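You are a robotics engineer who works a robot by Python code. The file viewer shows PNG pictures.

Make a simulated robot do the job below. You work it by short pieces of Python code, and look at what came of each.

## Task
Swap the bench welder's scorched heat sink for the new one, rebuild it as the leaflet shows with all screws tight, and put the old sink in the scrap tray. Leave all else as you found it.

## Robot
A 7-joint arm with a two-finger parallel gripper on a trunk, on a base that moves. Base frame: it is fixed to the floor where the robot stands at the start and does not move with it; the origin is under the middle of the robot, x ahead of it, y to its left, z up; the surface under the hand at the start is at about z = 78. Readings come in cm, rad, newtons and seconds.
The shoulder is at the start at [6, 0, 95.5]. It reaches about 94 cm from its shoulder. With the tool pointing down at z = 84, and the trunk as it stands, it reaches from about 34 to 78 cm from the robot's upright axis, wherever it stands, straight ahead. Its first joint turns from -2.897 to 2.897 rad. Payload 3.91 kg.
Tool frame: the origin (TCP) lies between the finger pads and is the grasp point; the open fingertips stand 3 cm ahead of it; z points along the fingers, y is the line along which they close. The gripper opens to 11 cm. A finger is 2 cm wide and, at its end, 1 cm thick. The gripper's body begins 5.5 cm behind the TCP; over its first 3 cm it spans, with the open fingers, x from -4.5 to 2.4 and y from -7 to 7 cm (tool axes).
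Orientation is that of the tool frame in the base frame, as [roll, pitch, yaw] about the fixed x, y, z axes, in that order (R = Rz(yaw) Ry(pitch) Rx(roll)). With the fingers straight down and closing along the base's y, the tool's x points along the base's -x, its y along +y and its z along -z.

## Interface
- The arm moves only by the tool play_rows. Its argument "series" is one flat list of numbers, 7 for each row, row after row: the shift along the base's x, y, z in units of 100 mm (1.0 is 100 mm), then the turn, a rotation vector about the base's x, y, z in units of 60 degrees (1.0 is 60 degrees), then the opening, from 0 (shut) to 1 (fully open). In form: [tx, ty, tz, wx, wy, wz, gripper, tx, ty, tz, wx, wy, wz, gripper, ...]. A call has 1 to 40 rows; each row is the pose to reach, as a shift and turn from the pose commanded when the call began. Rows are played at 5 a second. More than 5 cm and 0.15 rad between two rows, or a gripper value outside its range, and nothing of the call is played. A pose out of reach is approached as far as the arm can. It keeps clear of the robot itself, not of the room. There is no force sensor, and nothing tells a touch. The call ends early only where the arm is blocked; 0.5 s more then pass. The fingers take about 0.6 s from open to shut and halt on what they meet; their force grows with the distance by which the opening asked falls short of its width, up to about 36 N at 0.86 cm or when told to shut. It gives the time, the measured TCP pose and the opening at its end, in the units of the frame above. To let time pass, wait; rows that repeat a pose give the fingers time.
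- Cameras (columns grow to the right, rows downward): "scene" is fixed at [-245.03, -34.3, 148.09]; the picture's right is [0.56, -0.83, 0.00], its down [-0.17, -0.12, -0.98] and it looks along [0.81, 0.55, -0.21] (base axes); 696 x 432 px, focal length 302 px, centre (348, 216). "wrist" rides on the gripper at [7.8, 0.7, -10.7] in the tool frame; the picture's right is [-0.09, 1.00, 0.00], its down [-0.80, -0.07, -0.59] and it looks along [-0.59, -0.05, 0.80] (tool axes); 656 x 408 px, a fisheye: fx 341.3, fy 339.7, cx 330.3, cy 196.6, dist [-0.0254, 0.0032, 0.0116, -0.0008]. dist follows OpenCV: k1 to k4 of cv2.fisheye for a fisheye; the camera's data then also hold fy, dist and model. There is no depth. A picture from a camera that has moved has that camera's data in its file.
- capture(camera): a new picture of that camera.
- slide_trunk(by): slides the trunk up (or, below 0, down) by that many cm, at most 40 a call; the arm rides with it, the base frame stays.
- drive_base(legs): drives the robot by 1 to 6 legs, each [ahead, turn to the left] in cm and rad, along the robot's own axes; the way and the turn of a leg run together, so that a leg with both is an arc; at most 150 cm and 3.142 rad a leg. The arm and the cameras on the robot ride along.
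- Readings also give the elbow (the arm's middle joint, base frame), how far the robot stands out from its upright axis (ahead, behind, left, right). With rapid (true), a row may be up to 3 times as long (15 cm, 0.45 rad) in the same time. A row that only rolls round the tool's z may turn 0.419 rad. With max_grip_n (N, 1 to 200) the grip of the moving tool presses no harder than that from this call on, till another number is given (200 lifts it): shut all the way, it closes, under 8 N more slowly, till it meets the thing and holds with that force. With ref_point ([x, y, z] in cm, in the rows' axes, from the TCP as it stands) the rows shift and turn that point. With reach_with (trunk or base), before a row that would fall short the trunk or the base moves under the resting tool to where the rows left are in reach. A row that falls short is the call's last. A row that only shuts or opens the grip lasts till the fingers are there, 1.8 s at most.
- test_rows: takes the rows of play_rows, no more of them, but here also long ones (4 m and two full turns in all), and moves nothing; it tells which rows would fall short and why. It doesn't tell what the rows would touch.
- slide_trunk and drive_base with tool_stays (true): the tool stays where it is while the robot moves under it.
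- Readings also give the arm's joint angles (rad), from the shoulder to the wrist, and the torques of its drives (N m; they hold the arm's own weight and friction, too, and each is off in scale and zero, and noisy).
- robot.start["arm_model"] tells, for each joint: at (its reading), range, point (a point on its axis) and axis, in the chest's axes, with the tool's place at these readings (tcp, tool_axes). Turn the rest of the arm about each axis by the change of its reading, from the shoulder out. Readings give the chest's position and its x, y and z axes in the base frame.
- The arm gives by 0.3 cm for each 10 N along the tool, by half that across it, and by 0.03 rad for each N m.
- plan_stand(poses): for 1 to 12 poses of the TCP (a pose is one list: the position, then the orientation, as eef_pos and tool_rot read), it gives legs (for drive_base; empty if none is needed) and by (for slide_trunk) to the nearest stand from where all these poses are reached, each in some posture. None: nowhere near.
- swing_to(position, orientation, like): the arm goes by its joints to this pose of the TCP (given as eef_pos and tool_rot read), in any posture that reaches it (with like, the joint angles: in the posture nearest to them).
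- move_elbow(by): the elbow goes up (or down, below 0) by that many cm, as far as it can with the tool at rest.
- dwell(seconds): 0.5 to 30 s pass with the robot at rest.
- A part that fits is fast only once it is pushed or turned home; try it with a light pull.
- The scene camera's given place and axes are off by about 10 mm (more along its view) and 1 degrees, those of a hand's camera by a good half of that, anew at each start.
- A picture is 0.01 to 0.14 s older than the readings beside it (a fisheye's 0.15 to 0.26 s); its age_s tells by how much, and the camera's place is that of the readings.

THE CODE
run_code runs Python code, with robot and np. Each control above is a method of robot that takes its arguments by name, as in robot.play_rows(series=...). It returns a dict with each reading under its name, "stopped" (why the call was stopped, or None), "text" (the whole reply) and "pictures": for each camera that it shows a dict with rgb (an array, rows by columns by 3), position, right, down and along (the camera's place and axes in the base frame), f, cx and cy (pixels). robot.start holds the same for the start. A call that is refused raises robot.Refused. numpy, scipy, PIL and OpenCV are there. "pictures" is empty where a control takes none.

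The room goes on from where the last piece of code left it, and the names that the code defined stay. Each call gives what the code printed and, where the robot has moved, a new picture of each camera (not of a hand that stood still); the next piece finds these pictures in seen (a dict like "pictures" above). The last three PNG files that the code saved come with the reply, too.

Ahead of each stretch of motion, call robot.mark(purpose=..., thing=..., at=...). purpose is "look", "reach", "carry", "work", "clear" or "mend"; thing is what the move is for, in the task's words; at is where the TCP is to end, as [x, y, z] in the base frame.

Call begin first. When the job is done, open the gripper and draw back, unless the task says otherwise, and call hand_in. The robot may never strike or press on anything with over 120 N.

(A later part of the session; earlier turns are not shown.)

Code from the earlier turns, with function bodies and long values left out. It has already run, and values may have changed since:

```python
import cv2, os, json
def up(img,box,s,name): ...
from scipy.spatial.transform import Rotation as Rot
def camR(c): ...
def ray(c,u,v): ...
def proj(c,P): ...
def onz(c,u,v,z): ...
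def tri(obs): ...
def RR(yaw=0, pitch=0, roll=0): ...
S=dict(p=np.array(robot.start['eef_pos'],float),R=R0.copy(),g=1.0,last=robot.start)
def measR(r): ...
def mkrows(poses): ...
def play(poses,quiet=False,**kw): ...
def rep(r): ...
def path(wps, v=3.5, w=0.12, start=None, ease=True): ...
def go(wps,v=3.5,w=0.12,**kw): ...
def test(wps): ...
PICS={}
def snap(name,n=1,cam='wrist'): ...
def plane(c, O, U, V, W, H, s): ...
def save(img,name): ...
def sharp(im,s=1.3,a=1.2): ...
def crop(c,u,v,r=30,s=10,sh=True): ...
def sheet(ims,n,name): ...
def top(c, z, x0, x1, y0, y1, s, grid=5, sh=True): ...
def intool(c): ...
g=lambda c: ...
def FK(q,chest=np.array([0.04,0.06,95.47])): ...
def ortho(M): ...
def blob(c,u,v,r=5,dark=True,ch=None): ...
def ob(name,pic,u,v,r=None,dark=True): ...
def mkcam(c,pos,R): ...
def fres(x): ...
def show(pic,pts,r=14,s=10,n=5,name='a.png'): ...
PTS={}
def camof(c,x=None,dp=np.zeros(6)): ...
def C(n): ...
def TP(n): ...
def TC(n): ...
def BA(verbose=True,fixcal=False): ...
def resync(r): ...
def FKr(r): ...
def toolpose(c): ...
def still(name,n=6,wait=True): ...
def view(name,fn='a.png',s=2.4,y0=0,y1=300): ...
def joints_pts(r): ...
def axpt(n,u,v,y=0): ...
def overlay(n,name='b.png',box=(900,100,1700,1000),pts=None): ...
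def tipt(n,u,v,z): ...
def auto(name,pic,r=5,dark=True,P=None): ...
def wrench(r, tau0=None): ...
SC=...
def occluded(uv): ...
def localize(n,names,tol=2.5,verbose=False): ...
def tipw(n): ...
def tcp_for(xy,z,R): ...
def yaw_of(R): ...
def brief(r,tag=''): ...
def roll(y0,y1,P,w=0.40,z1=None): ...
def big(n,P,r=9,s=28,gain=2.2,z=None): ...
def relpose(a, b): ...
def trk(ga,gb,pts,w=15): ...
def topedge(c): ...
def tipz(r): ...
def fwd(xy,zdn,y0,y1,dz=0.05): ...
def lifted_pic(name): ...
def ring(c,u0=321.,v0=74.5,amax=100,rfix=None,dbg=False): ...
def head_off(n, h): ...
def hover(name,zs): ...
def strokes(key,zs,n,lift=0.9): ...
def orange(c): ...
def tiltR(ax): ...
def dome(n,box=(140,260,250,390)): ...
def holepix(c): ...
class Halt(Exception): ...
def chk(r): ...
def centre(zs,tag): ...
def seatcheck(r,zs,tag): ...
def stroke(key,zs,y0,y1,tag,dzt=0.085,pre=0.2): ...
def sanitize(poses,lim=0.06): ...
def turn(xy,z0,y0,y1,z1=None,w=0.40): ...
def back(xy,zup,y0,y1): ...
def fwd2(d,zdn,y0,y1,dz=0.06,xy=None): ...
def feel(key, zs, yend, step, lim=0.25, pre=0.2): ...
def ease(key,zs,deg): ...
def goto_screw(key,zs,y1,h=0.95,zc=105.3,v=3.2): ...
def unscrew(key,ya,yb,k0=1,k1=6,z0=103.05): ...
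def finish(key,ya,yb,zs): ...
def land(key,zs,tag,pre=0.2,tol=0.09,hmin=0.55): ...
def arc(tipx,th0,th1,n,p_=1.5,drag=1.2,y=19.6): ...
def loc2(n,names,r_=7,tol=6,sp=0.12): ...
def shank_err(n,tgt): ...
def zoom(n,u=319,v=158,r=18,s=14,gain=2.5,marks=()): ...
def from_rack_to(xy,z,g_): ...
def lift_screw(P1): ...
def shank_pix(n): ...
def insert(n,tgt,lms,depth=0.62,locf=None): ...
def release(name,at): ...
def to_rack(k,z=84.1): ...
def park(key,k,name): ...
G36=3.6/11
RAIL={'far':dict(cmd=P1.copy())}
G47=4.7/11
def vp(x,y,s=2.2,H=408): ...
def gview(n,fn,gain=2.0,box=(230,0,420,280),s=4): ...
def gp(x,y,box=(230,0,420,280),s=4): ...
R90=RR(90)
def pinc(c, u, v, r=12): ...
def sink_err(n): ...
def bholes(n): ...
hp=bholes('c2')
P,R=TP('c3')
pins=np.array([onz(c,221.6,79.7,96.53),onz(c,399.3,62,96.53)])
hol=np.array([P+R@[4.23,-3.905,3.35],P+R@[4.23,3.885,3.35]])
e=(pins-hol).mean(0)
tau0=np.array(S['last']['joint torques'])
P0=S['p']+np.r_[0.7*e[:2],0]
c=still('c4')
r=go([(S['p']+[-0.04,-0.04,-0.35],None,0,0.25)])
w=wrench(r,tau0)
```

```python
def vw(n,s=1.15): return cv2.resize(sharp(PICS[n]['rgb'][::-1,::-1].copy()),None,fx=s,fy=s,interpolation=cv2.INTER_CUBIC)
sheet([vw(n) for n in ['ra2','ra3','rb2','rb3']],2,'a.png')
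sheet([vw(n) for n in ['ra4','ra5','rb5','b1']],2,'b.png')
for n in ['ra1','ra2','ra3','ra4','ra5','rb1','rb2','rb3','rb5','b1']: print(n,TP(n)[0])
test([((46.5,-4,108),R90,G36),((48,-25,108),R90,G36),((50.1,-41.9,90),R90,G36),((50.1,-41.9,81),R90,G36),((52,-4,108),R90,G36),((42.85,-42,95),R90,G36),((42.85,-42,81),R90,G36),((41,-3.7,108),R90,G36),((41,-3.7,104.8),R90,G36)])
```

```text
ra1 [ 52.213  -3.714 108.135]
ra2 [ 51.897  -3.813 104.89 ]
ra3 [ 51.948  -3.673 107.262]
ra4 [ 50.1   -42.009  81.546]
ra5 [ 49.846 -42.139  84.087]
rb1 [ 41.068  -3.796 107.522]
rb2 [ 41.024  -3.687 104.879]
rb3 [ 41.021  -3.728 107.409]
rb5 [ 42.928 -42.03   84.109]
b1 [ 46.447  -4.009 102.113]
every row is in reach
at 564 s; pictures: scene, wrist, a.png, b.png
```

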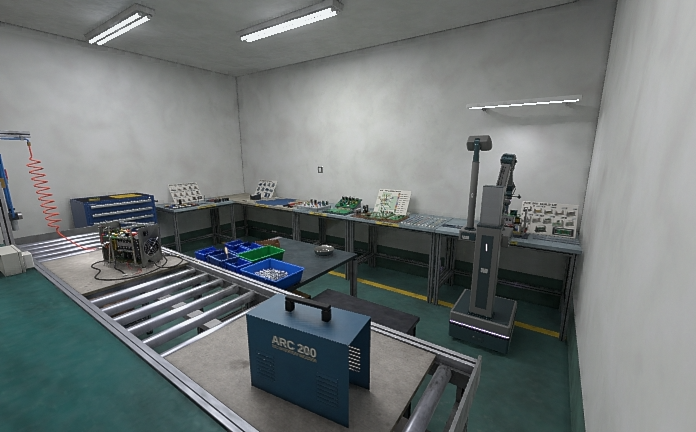

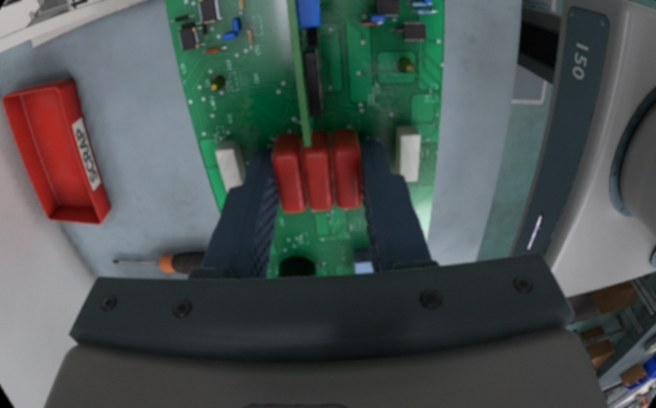

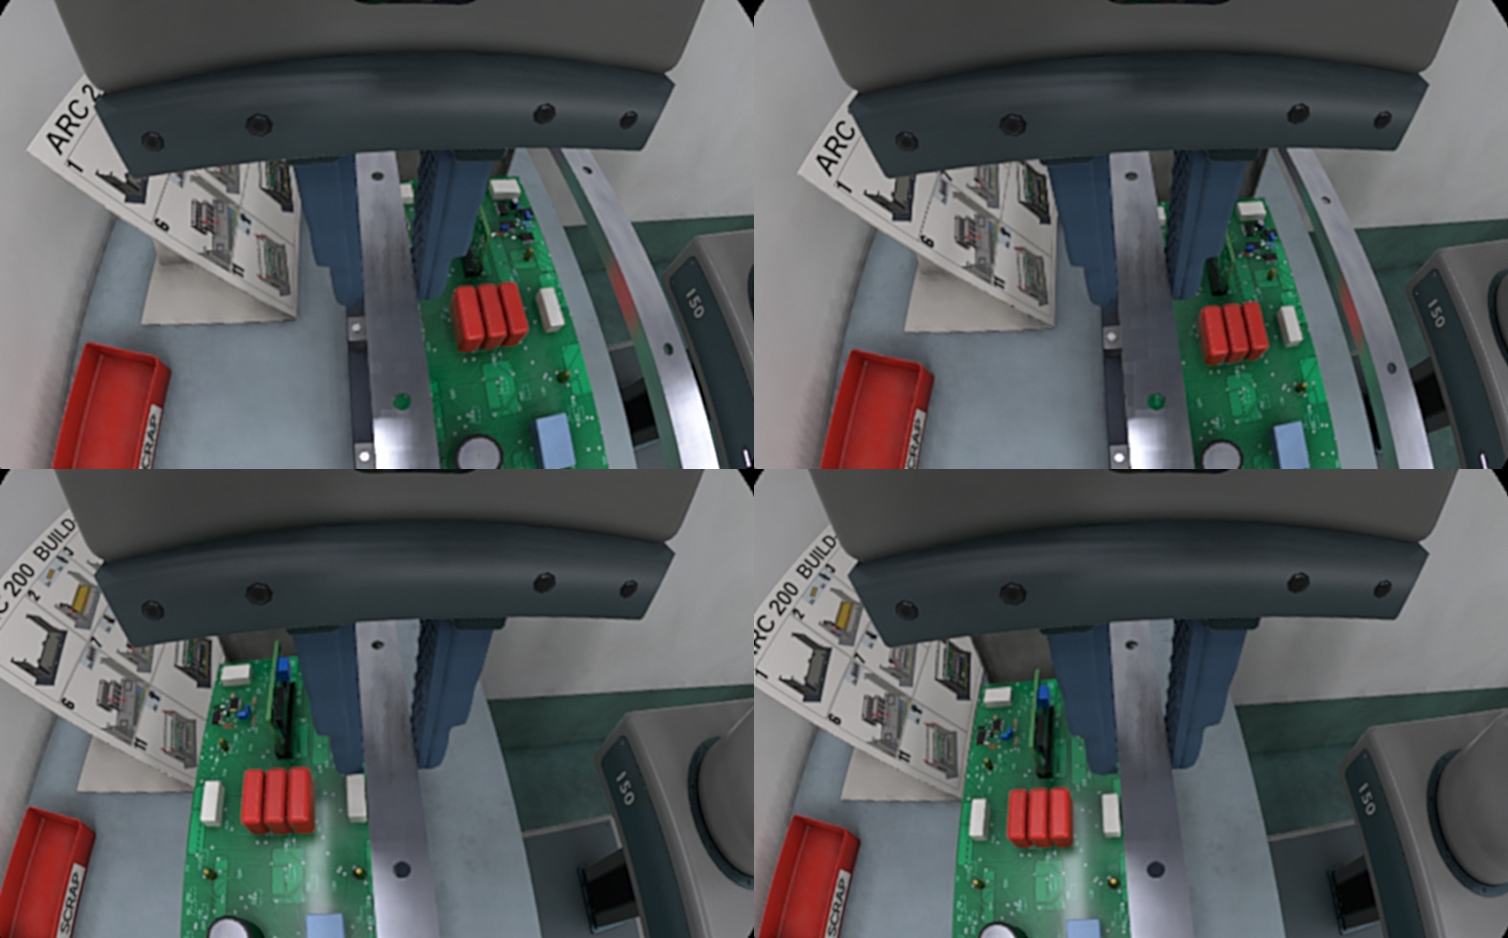

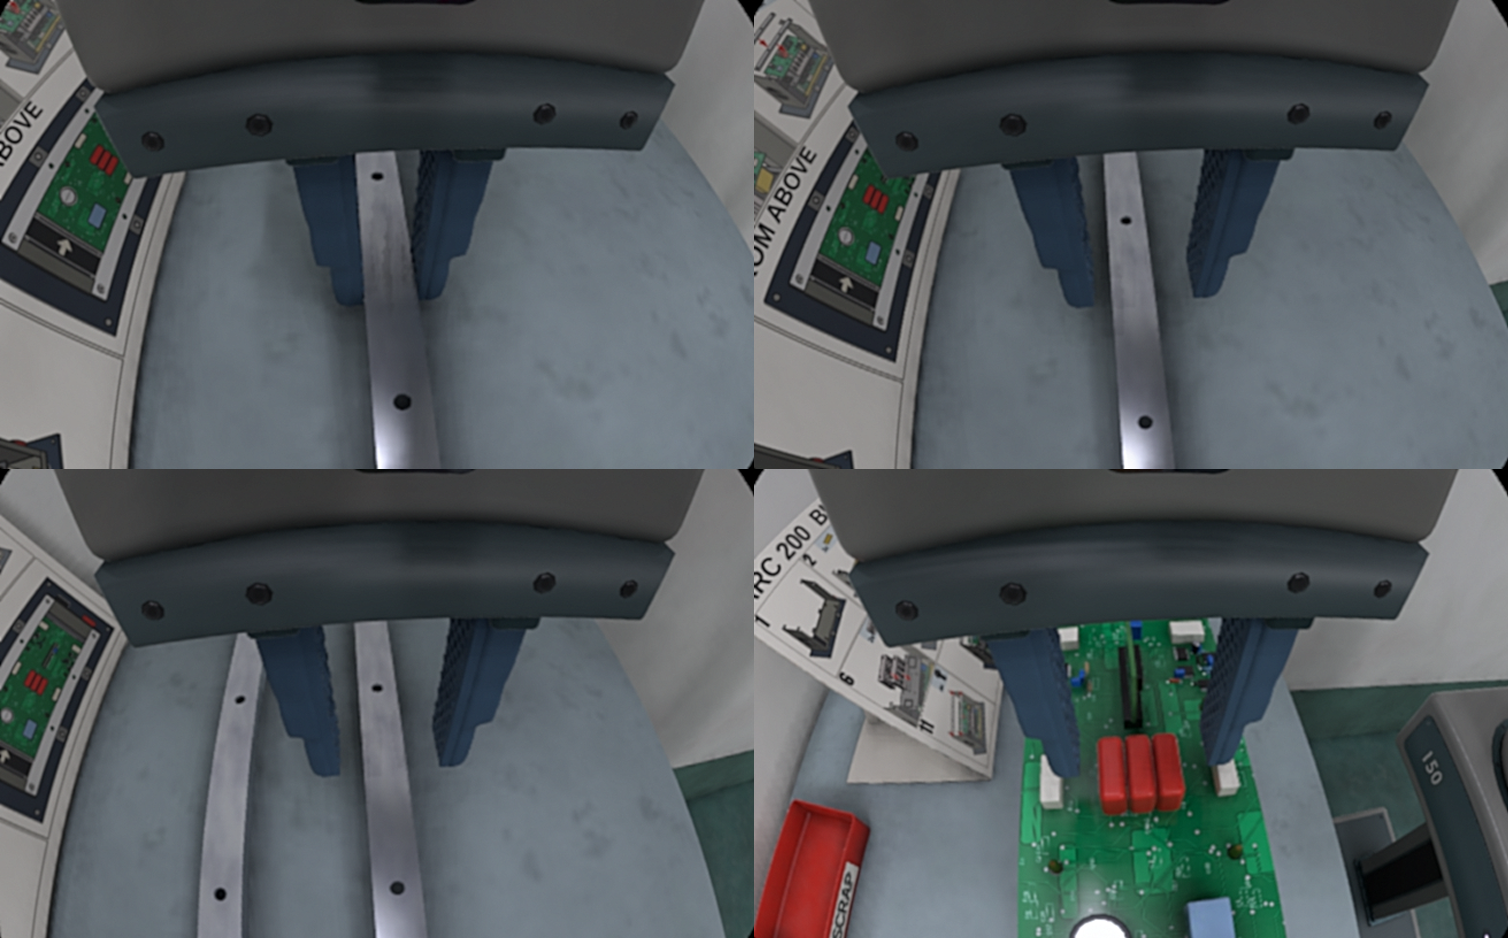

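```python
robot.mark(purpose='clear',thing='board',at=[46.55,-4.1,102.5])
P0=S['p']+[0,0,0.35]
play([(P0,R90,0.0),(P0,R90,G47)],quiet=True)
robot.mark(purpose='reach',thing='rail',at=[50.1,-41.95,81.1])
go([((46.55,-4.1,102),None,G47,1.4),((46.6,-7,107),None,G47),((47,-16,109),None,G36)],v=3.0)
c=still('d1');view('d1','a.png',2.2,0,408)
o=top(C('d1'),102.7,37,56,-23,-8,55,grid=1);save(o,'b.png')
```

```text
t 566.7 pos [46.95, -16.23, 109.13] err [-0.05 -0.23  0.13] roterr [ 0.006 -0.001  0.001] w 3.56 
 q [1.016, 0.049, 0.586, 2.037, -0.023, 1.065, -1.99] tau [0.25, -9.33, 0.69, -6.79, -0.11, -0.06, 0.06]
d1 pose [ 46.898 -16.127 109.111] err [-0.102 -0.127  0.111] roterr [ 0.007 -0.001 -0.001] w 3.56 tau [0.36, -9.24, 0.66, -6.67, 0.0, 0.01, 0.05]
at 567 s; pictures: scene, wrist, a.png, b.png
```

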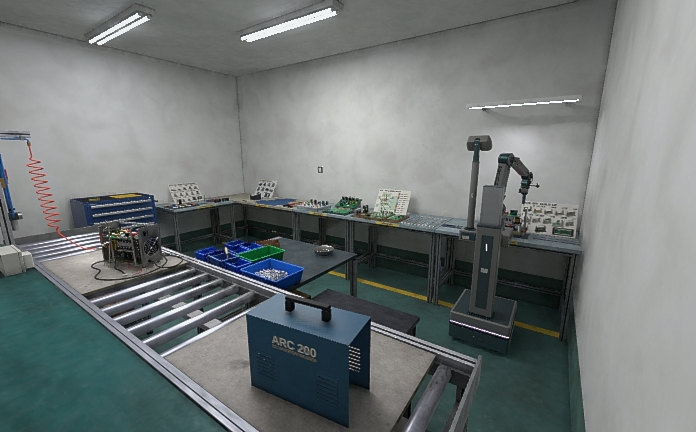

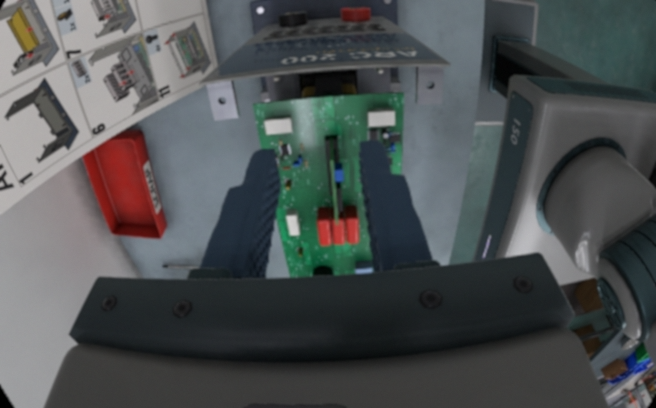

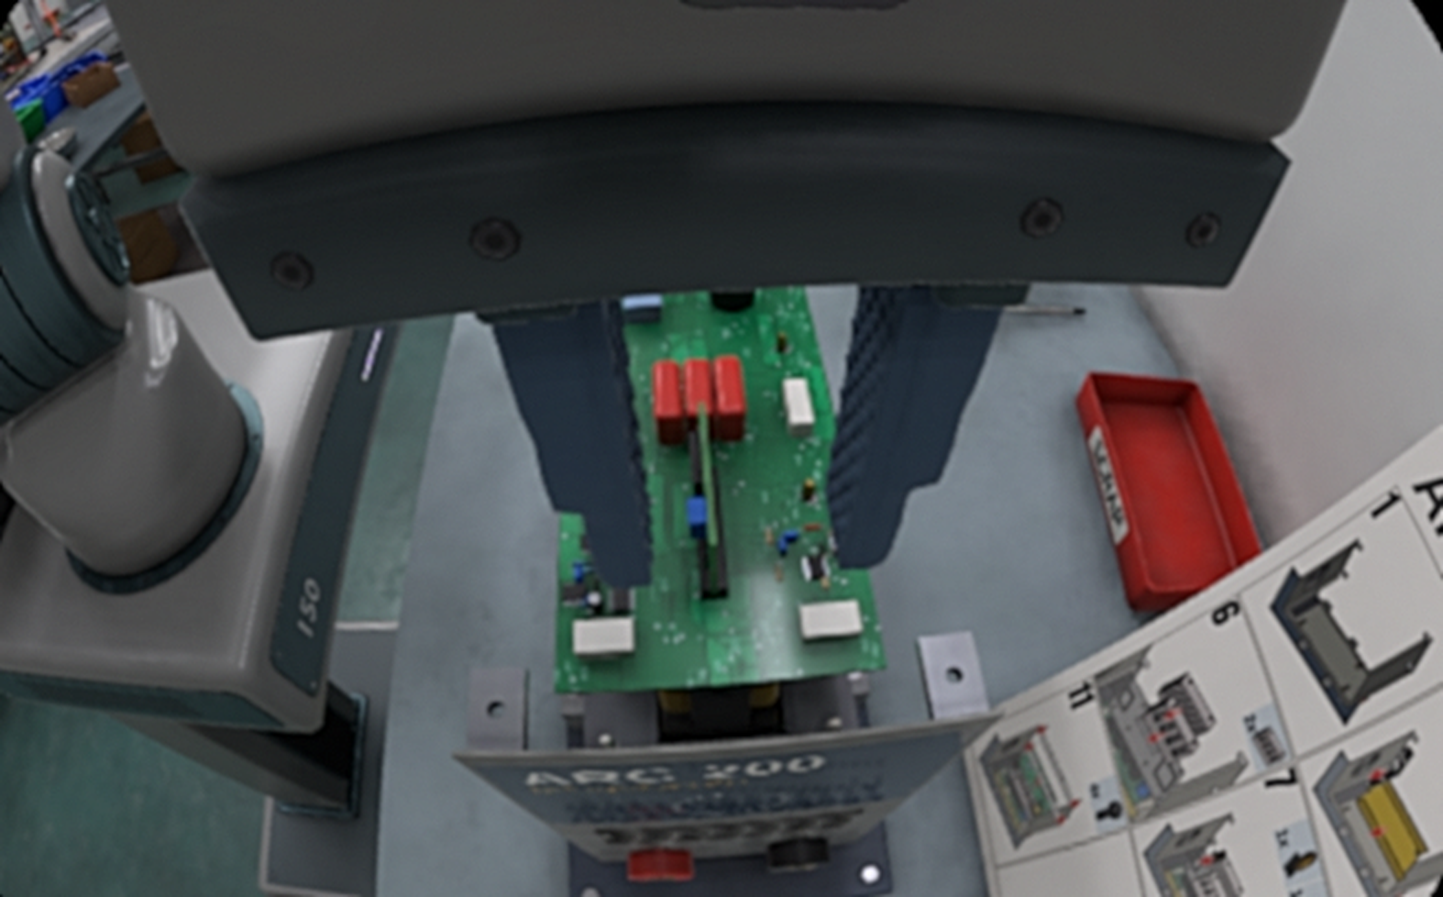

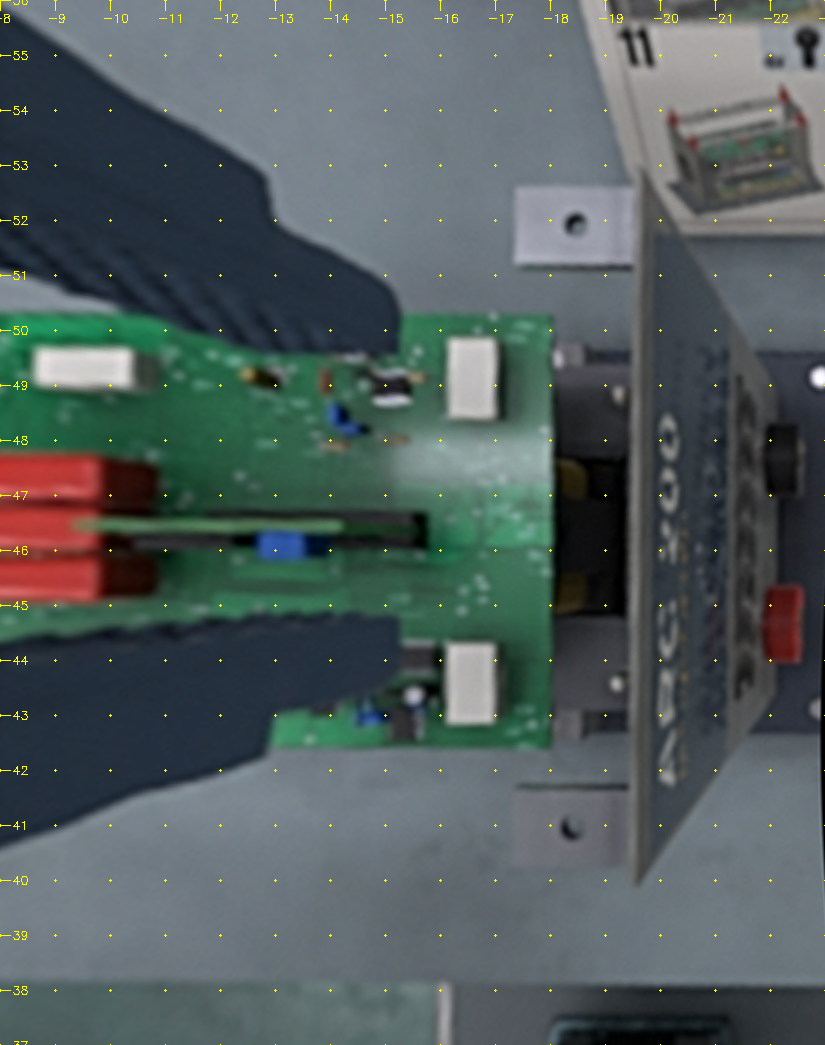

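```python
ims=[]
for n,k in [('p1','FL'),('p3','NL'),('pNR','NR'),('pFR','FR')]:
    p=SC[k];print(n,TP(n)[0],p)
    ims.append(top(C(n),102.95,p[0]-2.5,p[0]+2.5,p[1]-2.5,p[1]+2.5,95,grid=1))
for k in ['NR','FR']:
    p=SC[k];ims.append(top(C('d1'),102.75,p[0]-2.5,p[0]+2.5,p[1]-2.5,p[1]+2.5,95,grid=1))
sheet(ims,3,'a.png')
for n in ['ra2','ra3','rb2','rb3','ra4']:
    P,R=TP(n);print(n,Rot.from_matrix(R@RR(-90).T).as_rotvec(),Rot.from_matrix(PICS[n]['cmd'][1]@RR(-90).T).as_rotvec(),PICS[n]['w'])
```

```text
p1 [ 52.101  10.999 107.626] [52.13 10.94]
p3 [ 41.001  10.935 107.39 ] [41.13 10.97]
pNR [ 41.051 -18.334 107.611] [ 41.01 -18.41]
pFR [ 52.039 -18.326 107.698] [ 52.02 -18.47]
ra2 [-0.003 -0.001  0.   ] [0. 0. 0.] 1.83
ra3 [-0.004  0.001  0.001] [0. 0. 0.] 1.83
rb2 [-0.001  0.001  0.   ] [0. 0. 0.] 1.82
rb3 [-0.002  0.    -0.001] [0. 0. 0.] 1.82
ra4 [-0.003  0.001  0.001] [0. 0. 0.] 1.83
at 567 s; pictures: a.png
```

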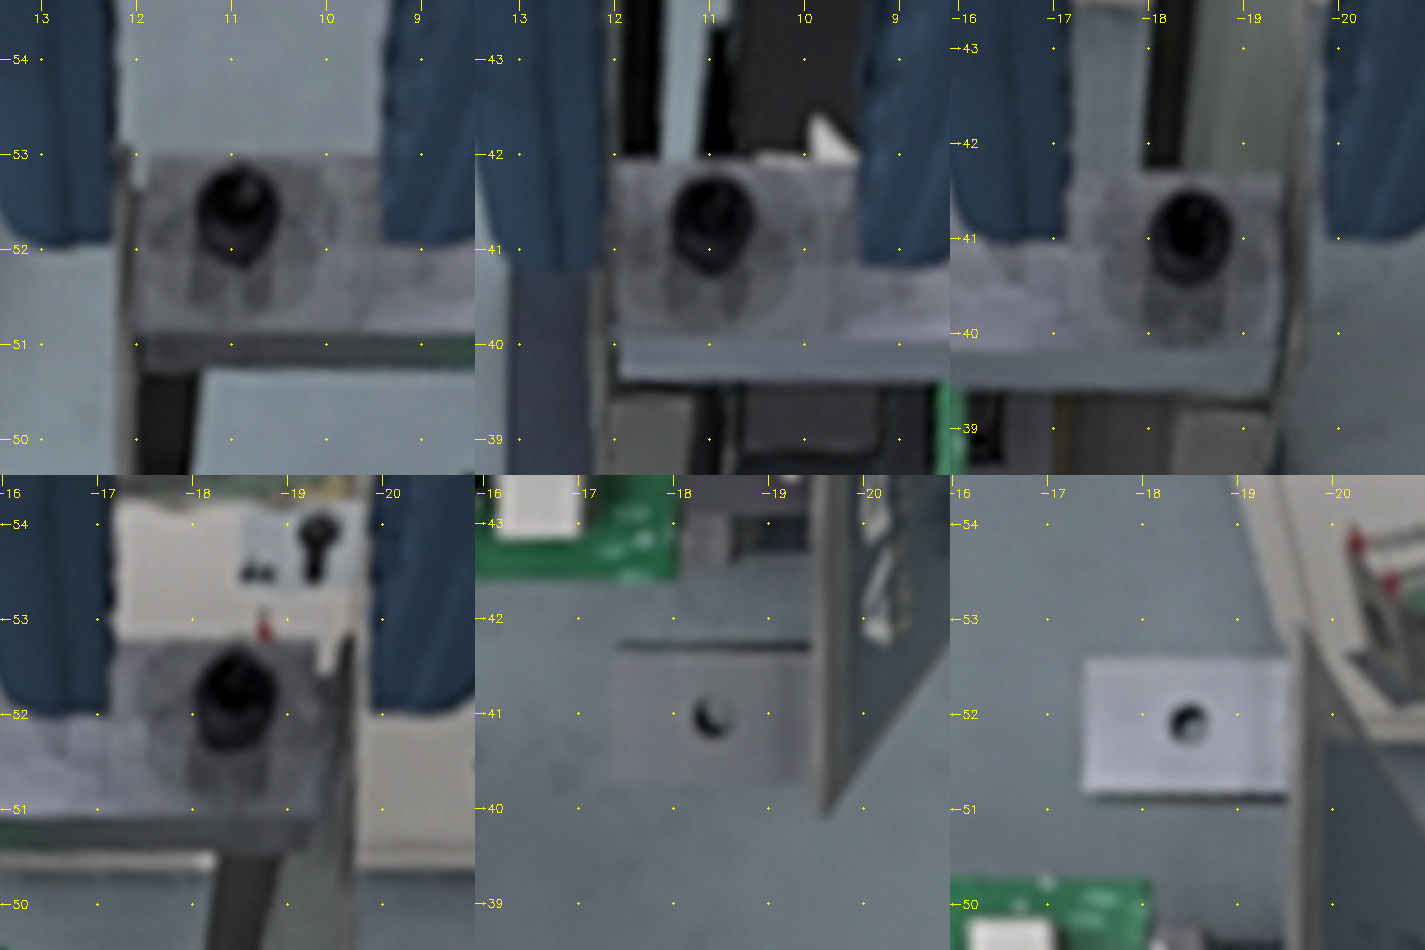

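```python
go([((48.2,-28,107),None,G36),((49.8,-40,95),None,G36),((50.1,-41.8,88),None,G36),((50.1,-41.8,84.3),None,G36,1.8)],v=3.4)
c=still('d2');view('d2','a.png',2.2,0,408)
def rholes(n,guess,z):
    return [np.array(blob(PICS[n],*proj(C(n),np.r_[g,z]),8,True)) for g in guess]
h=rholes('d2',[(50.1,-46.9),(50.1,-36.9)],79.2);print(h,[onz(C('d2'),*a,79.2) for a in h])
show('d2',h,name='b.png')
```

```text
t 570.7 pos [50.16, -41.81, 84.12] err [ 0.06 -0.01 -0.18] roterr [ 0.006 -0.001  0.001] w 3.56 
 q [1.1, 0.853, 0.372, 1.609, -0.401, 0.759, -2.121] tau [-0.2, -22.9, 2.98, -4.86, -0.07, -0.07, 0.03]
d2 pose [ 50.125 -41.797  84.219] err [ 0.025  0.003 -0.081] roterr [ 0.007 -0.001  0.   ] w 3.56 tau [0.02, -22.58, 3.09, -5.01, -0.03, 0.02, -0.02]
[array([309.66,  41.18]), array([327.21, 214.3 ])] [array([ 50.084, -46.94 ,  79.2  ]), array([ 50.127, -37.057,  79.2  ])]
at 571 s; pictures: scene, wrist, a.png, b.png
```

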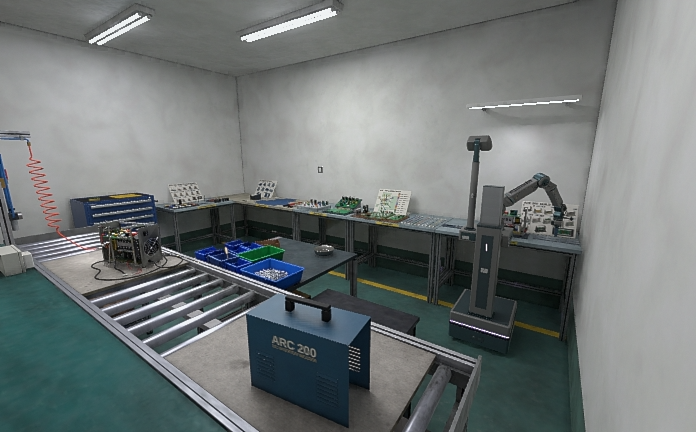

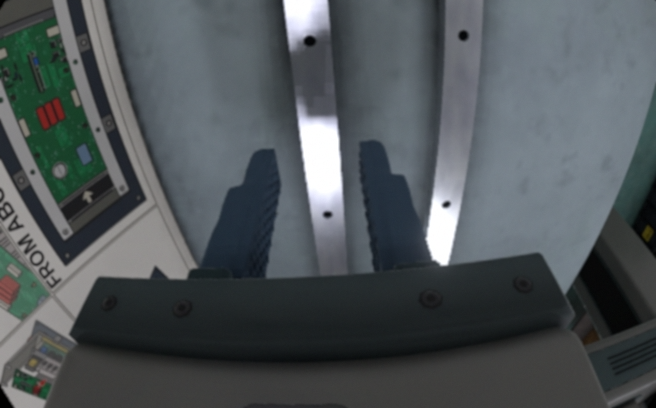

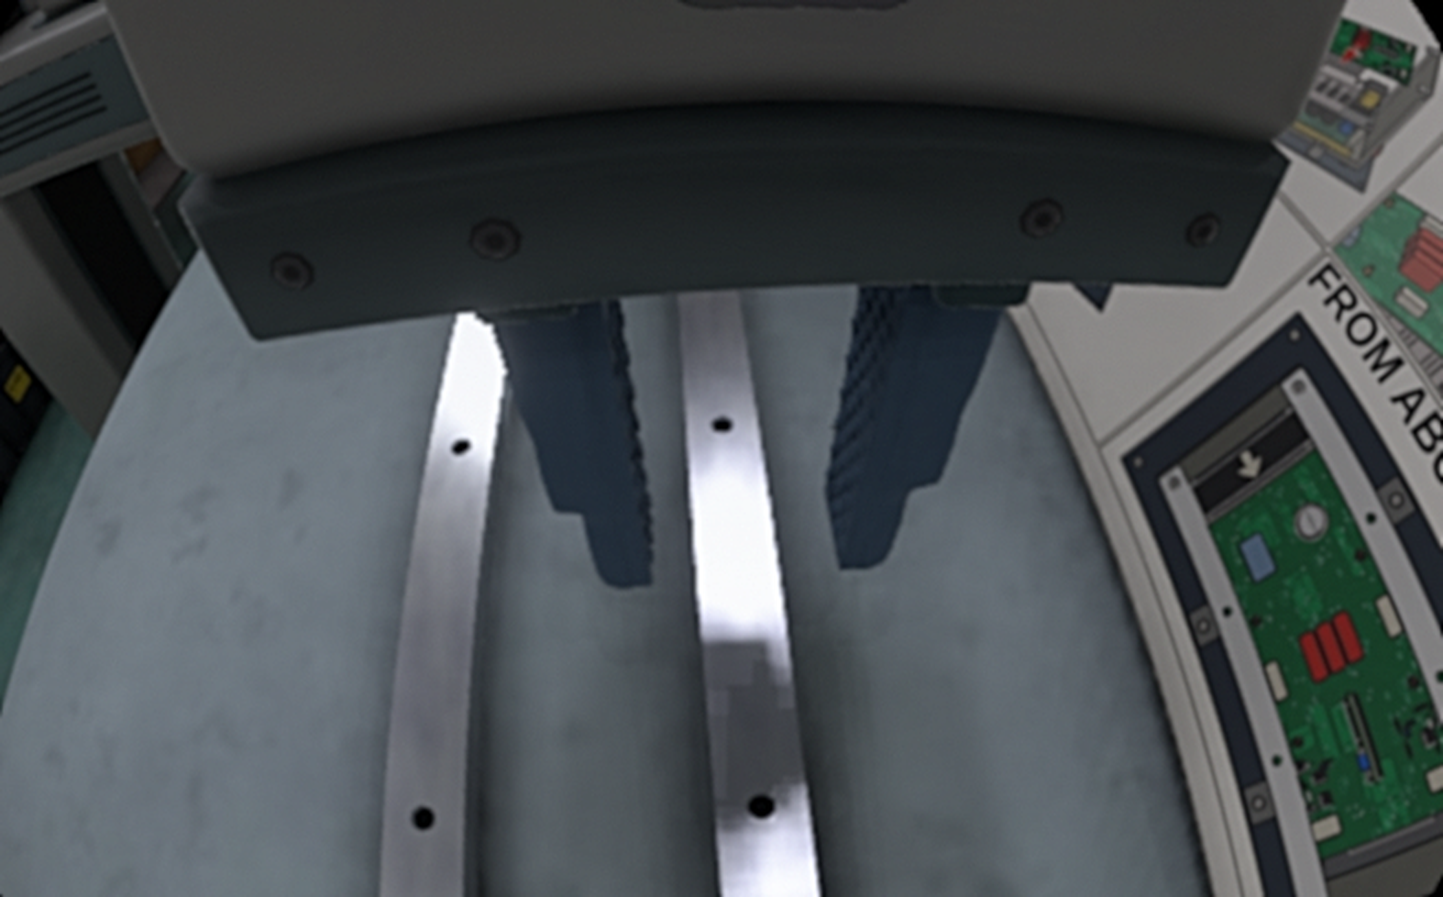

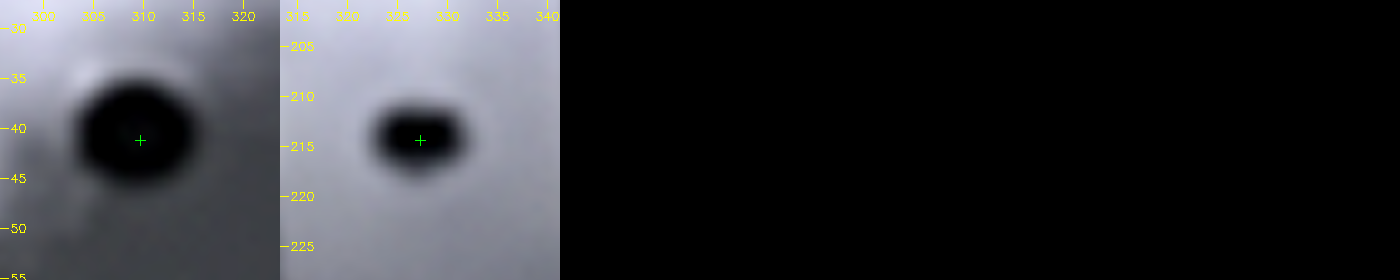

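```python
go([((50.08,-41.93,81.9),None,G36,1.3),((50.08,-41.93,81.28),None,G36,0.6)],quiet=True)
P0=S['p'].copy()
r=play([(P0,R90,0.0)],max_grip_n=20)
c=still('d3');view('d3','a.png',2.2,0,408)
def ingrip(n):
    c=PICS[n];h=[np.array(blob(c,305.6,56,10,True)),np.array(blob(c,327.1,252,8,True))]
    from scipy.optimize import brentq
    z=brentq(lambda z:np.linalg.norm(tipt(n,*h[0],z)-tipt(n,*h[1],z))-10.0,0,5)
    a,b=tipt(n,*h[0],z),tipt(n,*h[1],z);print(n,h,a,b,'yaw in tool',(a[1]-b[1])/10);return h,a,b
h,a,b=ingrip('d3');ingrip('ra2');ingrip('ra4');ingrip('rb2')
show('d3',h,name='b.png')
```

```text
t 573.6 pos [49.88, -42.04, 81.25] err [-0.2  -0.11 -0.03] roterr [ 0.006 -0.001  0.001] w 1.82 
 q [1.089, 0.909, 0.351, 1.6, -0.419, 0.712, -2.112] tau [0.22, -22.79, 3.09, -5.11, -0.03, -0.05, -0.01]
d3 pose [ 49.976 -42.03   81.252] err [-0.104 -0.1   -0.028] roterr [ 0.007 -0.001  0.001] w 1.82 tau [0.12, -22.65, 3.35, -5.15, -0.04, -0.04, 0.0]
d3 [array([305.87,  60.47]), array([327.51, 254.09])] [ 4.907 -0.003  2.198] [-5.093 -0.036  2.198] yaw in tool 0.0033053453513795183
ra2 [array([305.31,  58.25]), array([327.04, 254.23])] [ 5.022 -0.005  2.078] [-4.978 -0.051  2.078] yaw in tool 0.004638683998408555
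ra4 [array([305.08,  57.85]), array([327.23, 254.04])] [ 5.039 -0.011  2.074] [-4.961 -0.04   2.074] yaw in tool 0.0028604121489193557
rb2 [array([305.61,  59.24]), array([327.31, 254.49])] [4.978 0.    2.101] [-5.022 -0.041  2.101] yaw in tool 0.00411246290423214
at 574 s; pictures: scene, wrist, a.png, b.png
```

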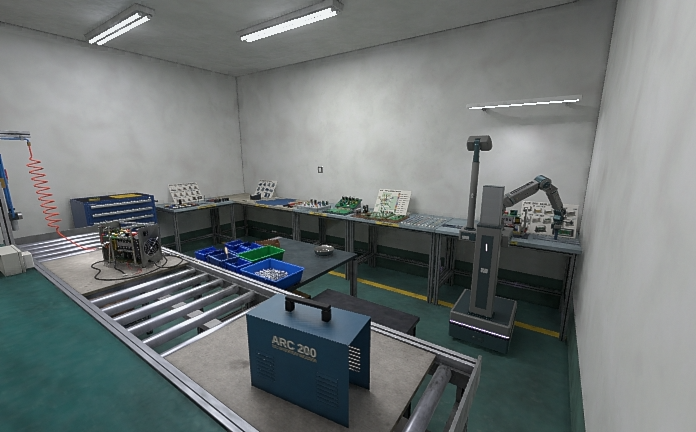

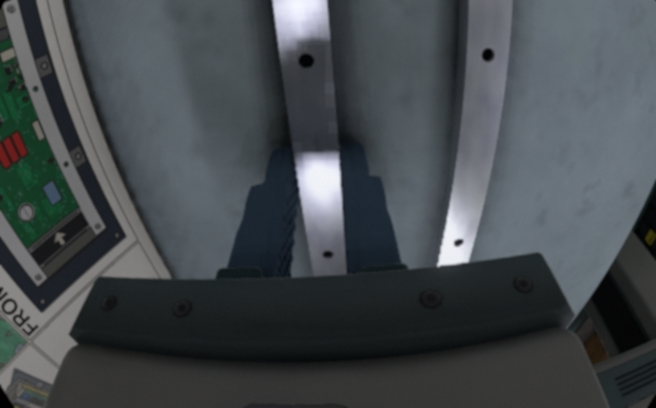

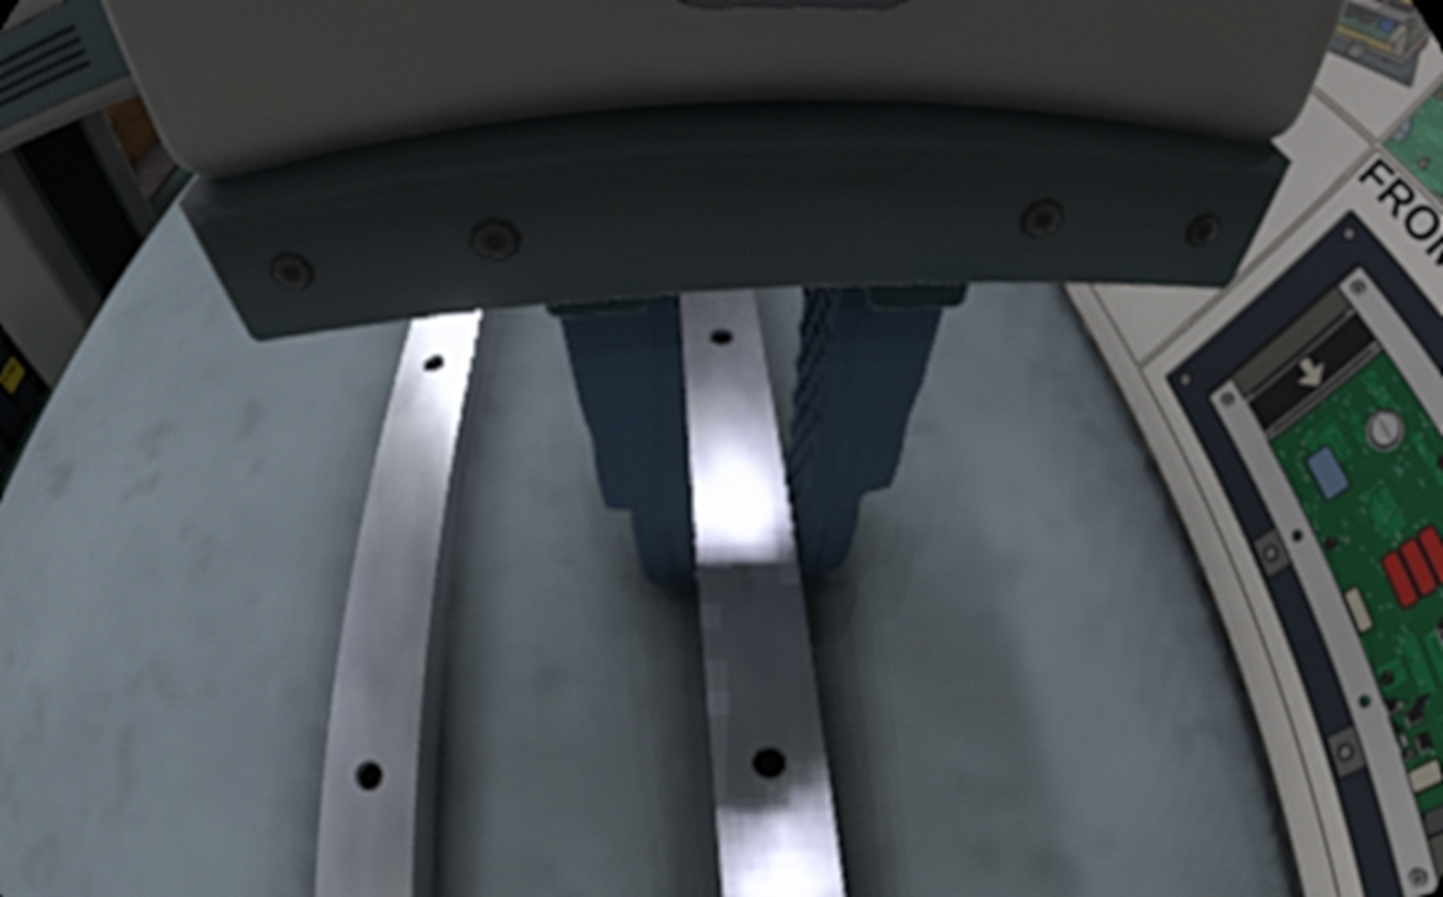

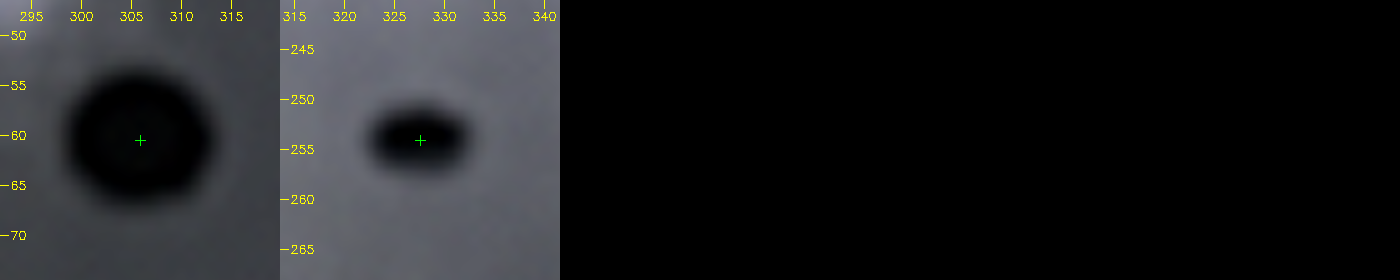

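```python
robot.mark(purpose='carry',thing='rail',at=[52.0,-3.8,105.0])
go([((50.08,-41.93,83.5),None,0,1.2),((50.3,-41.5,100),None,0),((50.7,-37.5,107.5),None,0),((51.3,-28,109.3),None,0),((52.05,-6,109.0),None,0),((52.08,-3.78,108.2),None,0,1.2),((52.08,-3.78,106.85),None,0,0.7)],v=3.3)
c=still('d4');view('d4','a.png',2.2,0,408)
h,a,b=ingrip('d4')
P,R=TP('d4');m=(a+b)/2;u=(a-b)/10;print('ends',P+R@(m+14.7*u),P+R@(m-14.7*u))
```

```text
t 579.5 pos [52.11, -3.91, 106.81] err [ 0.03 -0.13 -0.04] roterr [ 0.006 -0.001 -0.001] w 1.82 
 q [0.766, 0.141, 0.721, 2.028, -0.101, 1.009, -1.567] tau [0.13, -10.48, 1.26, -6.93, 0.01, -0.05, -0.03]
d4 pose [ 52.083  -3.901 106.832] err [ 0.003 -0.121 -0.018] roterr [ 0.006 -0.001 -0.   ] w 1.82 tau [-0.14, -10.5, 1.14, -7.05, -0.01, 0.05, -0.01]
d4 [array([305.67,  60.82]), array([328.5 , 254.34])] [ 4.897 -0.01   2.185] [-5.103  0.015  2.185] yaw in tool -0.0025723406916934198
ends [ 52.113 -18.485 104.563] [ 52.05   10.914 104.733]
at 580 s; pictures: scene, wrist, a.png
```

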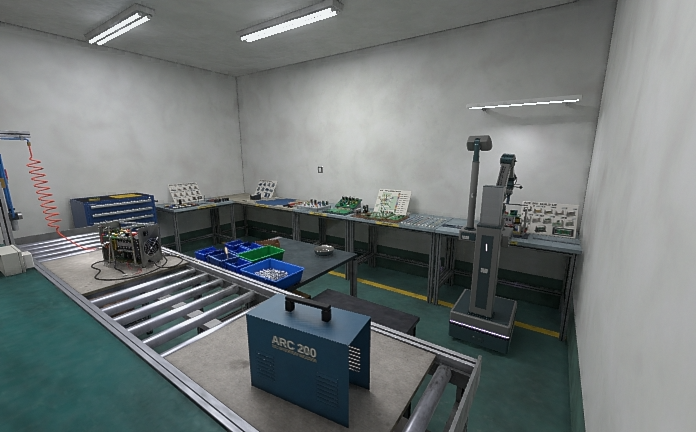

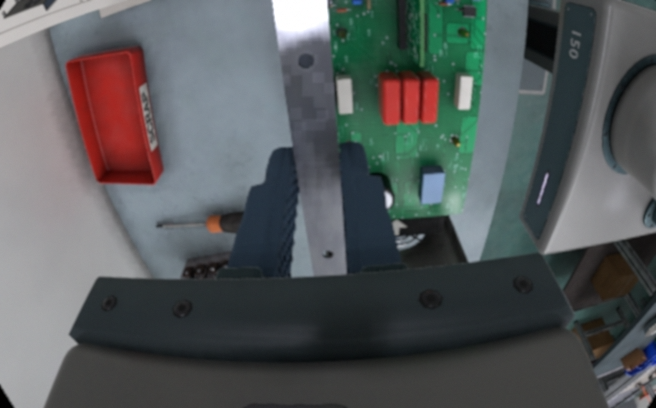

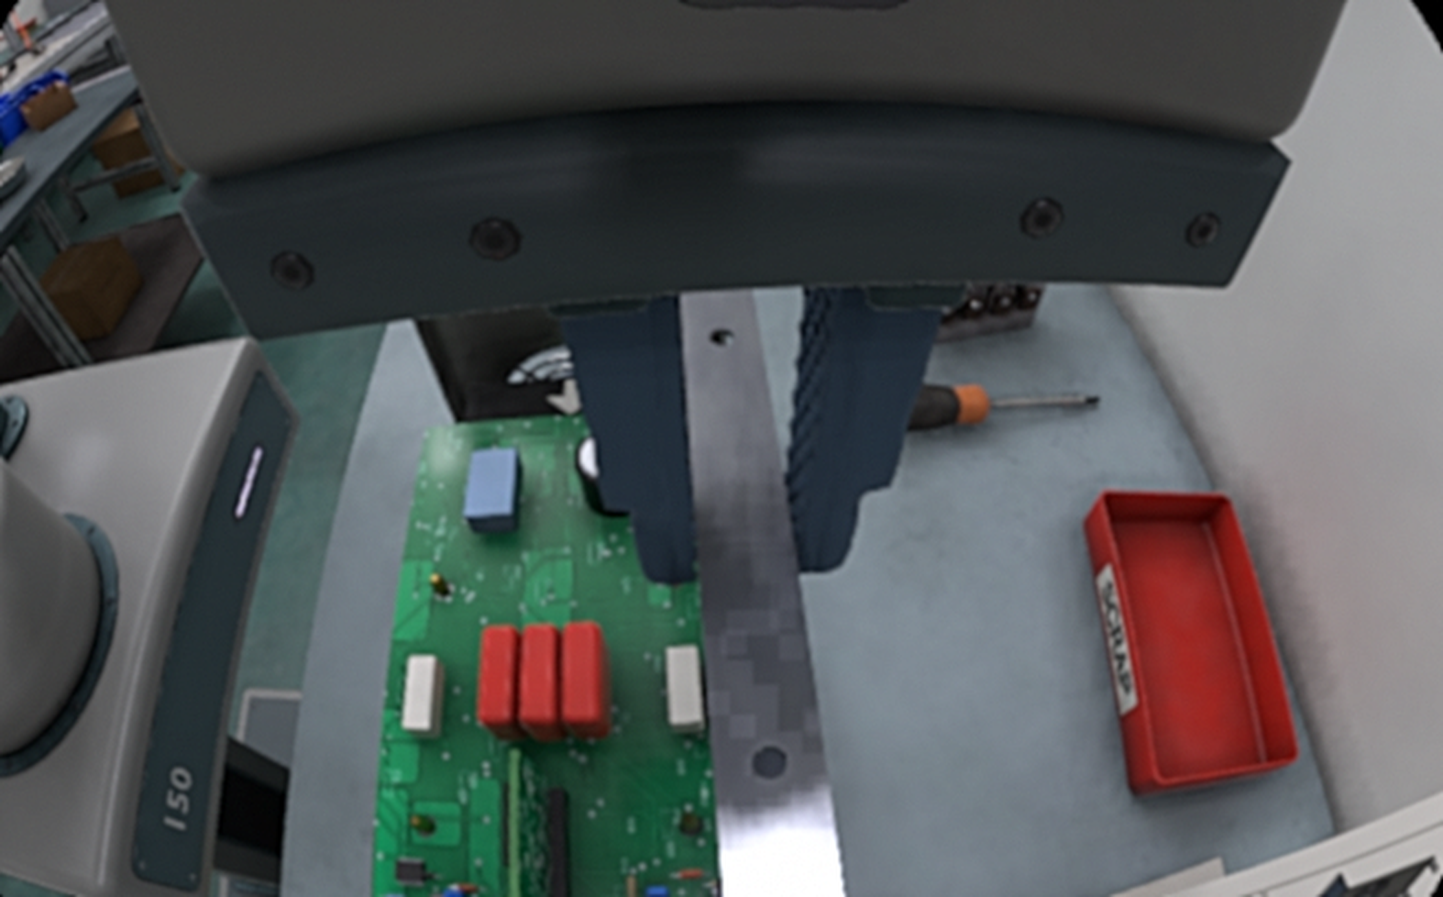

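```python
from scipy.ndimage import map_coordinates, gaussian_filter
ZB=95.85
def hp_img(n):
    im=PICS[n]['rgb'].astype(float);g=im[...,0]*0.4+im[...,1]*0.3+im[...,2]*0.3
    g=np.log(g+15);return gaussian_filter(g,0.7)-gaussian_filter(g,3.0)
def green_mask(n):
    im=gaussian_filter(PICS[n]['rgb'].astype(float),(2.0,2.0,0));m=(im[...,1]>im[...,0]*1.18)&(im[...,1]>im[...,2]*1.08)
    return cv2.erode(m.astype(np.uint8),np.ones((5,5),np.uint8)).astype(float)
def samp(img,uv): return map_coordinates(img,[uv[:,1],uv[:,0]],order=1,cval=0)
gx,gy=np.meshgrid(np.arange(-5.3,5.3,0.05),np.arange(-11,11,0.05));GB=np.c_[gx.ravel(),gy.ravel()]
GB=GB[~((abs(GB[:,0])<1.6)&(GB[:,1]<-1.5))]
def b2w(bp,G=GB):
    x,y,z,yaw=bp;c_,s_=np.cos(yaw),np.sin(yaw);return np.c_[x+c_*G[:,0]-s_*G[:,1],y+s_*G[:,0]+c_*G[:,1],np.full(len(G),z)]
# board texture in its own frame (origin: middle of its four holes), from the close pictures on the bench and in the grip
TEX={}
def addtex(n,bp):
    uv=proj(C(n),b2w(bp));ok=(uv[:,0]>3)&(uv[:,0]<652)&(uv[:,1]>3)&(uv[:,1]<262)
    TEX[n]=(samp(hp_img(n),uv),samp(green_mask(n),uv)*ok>0.99)
def fitboard(n,bp0,refs,free=(0,1,2,3),search=0.4):
    H=hp_img(n);M=green_mask(n);c=C(n)
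    T=np.zeros(len(GB));W=np.zeros(len(GB))
    for k in refs: T+=TEX[k][0]*TEX[k][1];W+=TEX[k][1]
    T=T/np.maximum(W,1);uv=proj(c,b2w(bp0))
    ok=(W>0)&(uv[:,0]>8)&(uv[:,0]<646)&(uv[:,1]>8)&(uv[:,1]<262)&(samp(M,uv)>0.99);G=GB[ok];T=T[ok]
    def ncc(bp):
        s=samp(H,proj(c,b2w(bp,G)));return np.dot(s-s.mean(),T-T.mean())/(s.std()*T.std()*len(T))
    best=max(((ncc(bp0+np.array([dx,dy,0,0])),dx,dy) for dx in np.arange(-search,search+.01,.08) for dy in np.arange(-search,search+.01,.08)))
    b=bp0+np.array([best[1],best[2],0,0]);sc=np.array([.05,.05,.08,.005])
    from scipy.optimize import minimize
    def f(d):
        bb=b.copy();bb[list(free)]+=d*sc[list(free)];return -ncc(bb)
    s=minimize(f,np.zeros(len(free)),method='Nelder-Mead',options=dict(xatol=0.02,fatol=1e-5,initial_simplex=np.vstack([np.zeros(len(free)),np.eye(len(free))])))
    b[list(free)]+=s.x*sc[list(free)];print(n,'board',b.round(4),'ncc %.2f'%-s.fun,'n',ok.sum());return b
P,R=TP('c2');hF,hN=P+R@[4.23,-3.905,3.36],P+R@[4.23,3.885,3.36]
yaw=np.arctan2(*(hF-hN)[1::-1]);mid=(hF+hN)/2+4.0*np.array([-np.sin(yaw),np.cos(yaw),0]);bpc2=np.r_[mid,yaw];print(bpc2)
addtex('c2',bpc2)
bp=fitboard('c1',bpc2,['c2']);addtex('c1',bp)
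bp=fitboard('b5',bpc2,['c2','c1']);addtex('b5',bp)
b0=np.array([46.53,-4.25,95.85,-0.003])
bp=fitboard('b2',b0,['c2','c1','b5']);addtex('b2',bp)
BP={}
for n in ['ra2','ra3','rb2','rb3','b1','c4','d1','d4']: BP[n]=fitboard(n,b0,['c2','c1','b5','b2'])
```

```text
[65.07  -0.174 78.185 -0.002]
c1 board [64.927 -0.088 78.163 -0.003] ncc 0.86 n 21318
b5 board [64.975 -0.104 78.093 -0.004] ncc 0.70 n 17435
b2 board [46.474 -4.275 95.693 -0.004] ncc 0.83 n 24698
ra2 board [46.407 -4.333 95.659 -0.006] ncc 0.74 n 25908
ra3 board [46.421 -4.281 95.608 -0.007] ncc 0.70 n 25202
rb2 board [46.507 -4.268 95.672 -0.002] ncc 0.73 n 26819
rb3 board [46.591 -4.286 95.784 -0.003] ncc 0.73 n 26755
b1 board [46.465 -4.338 95.755 -0.006] ncc 0.89 n 31770
c4 board [46.619 -4.212 95.841 -0.001] ncc 0.89 n 22715
d1 board [46.546 -4.239 95.654 -0.003] ncc 0.46 n 18384
d4 board [46.496 -4.403 95.686 -0.001] ncc 0.64 n 31469
at 580 s; pictures: none, as the robot has not moved
```

```python
RG=dict(m=np.array([-0.093,-0.02,2.2]),yaw=-0.0033)
def rail_err(n,side):
    b=fitboard(n,b0+[0,0,-0.15,0],['c2','c1','b5','b2']);P,R=TP(n);c_=P+R@RG['m']
    tgt=np.array([b[0]+side*5.495-0.03,b[1]+0.53-side*5.5*0.002,b[2]+7.15]);e=tgt-c_
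    yw=Rot.from_matrix(R@R90.T).as_rotvec()[2]+RG['yaw'];ey=(b[3]-0.001)-yw
    print('  rail err',e,'yaw err %.4f'%ey);return e,ey
e,ey=rail_err('d4',1)
go([(S['p']+np.r_[0.65*e[:2],-0.6],None,0,0.3)],quiet=True)
c=still('d5');e,ey=rail_err('d5',1)
```

```text
d4 board [46.495 -4.403 95.681 -0.001] ncc 0.65 n 31401
  rail err [-0.144 -0.089 -1.802] yaw err 0.0020
d5 pose [ 51.892  -4.025 106.172] err [-0.094 -0.187 -0.078] roterr [ 0.007 -0.001 -0.   ] w 1.82 tau [0.2, -10.43, 1.47, -6.77, -0.05, 0.02, 0.01]
d5 board [46.468 -4.404 95.73  -0.001] ncc 0.67 n 29869
  rail err [ 0.018  0.032 -1.092] yaw err 0.0018
at 581 s; pictures: scene, wrist
```

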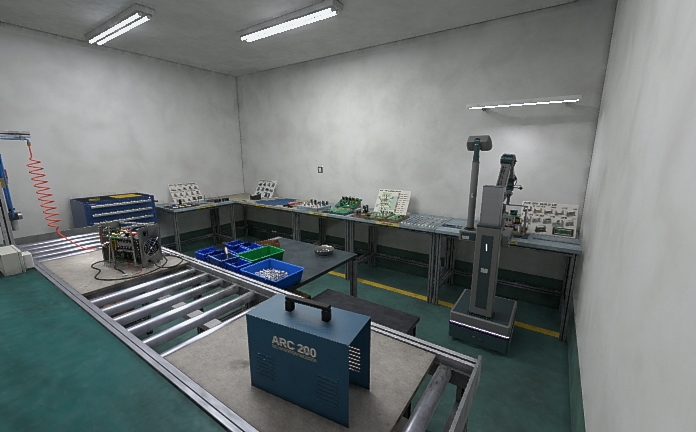

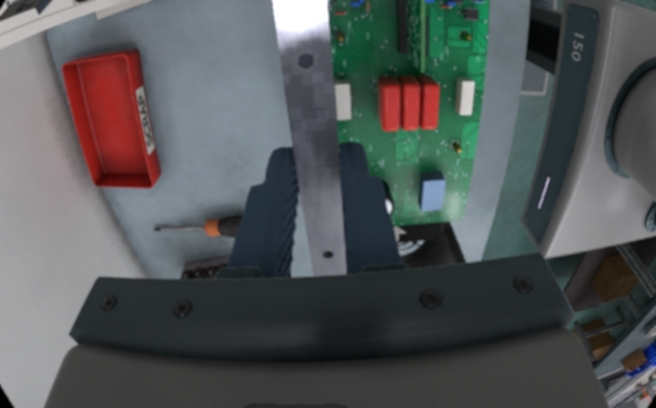

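```python
def edgecmp(n,m):
    # shift of the rail's near hole and edges in the grip between two pictures
    a=PICS[n]['rgb'].astype(float).mean(2);b=PICS[m]['rgb'].astype(float).mean(2)
    return [np.round(np.array(blob(PICS[k],305.7,60.5,10,True)),1).tolist() for k in (n,m)]
tau0=np.array(S['last']['joint torques'])
go([(S['p']+[0.0,0.02,-0.5],None,0,0.17)],quiet=True)
c=still('d6');print(wrench(S['last'],tau0));e,ey=rail_err('d6',1);print(edgecmp('d6','d5'))
sheet([zoom(n,u,v,16,9,1.5) for n in ['d5','d6'] for u,v in [(305.7,60.5),(327.5,254)]],4,'b.png')
```

```text
d6 pose [ 51.899  -3.835 105.632] err [-0.087 -0.017 -0.118] roterr [ 0.006 -0.    -0.001] w 1.82 tau [0.0, -10.55, 1.41, -6.99, -0.03, 0.06, 0.01]
[0.465 0.065 0.602 0.007 0.136 0.001]
d6 board [46.452 -4.351 95.71  -0.001] ncc 0.66 n 29839
  rail err [-0.003 -0.103 -0.573] yaw err 0.0021
[[305.3, 61.1], [305.6, 60.8]]
at 583 s; pictures: scene, wrist, b.png
```

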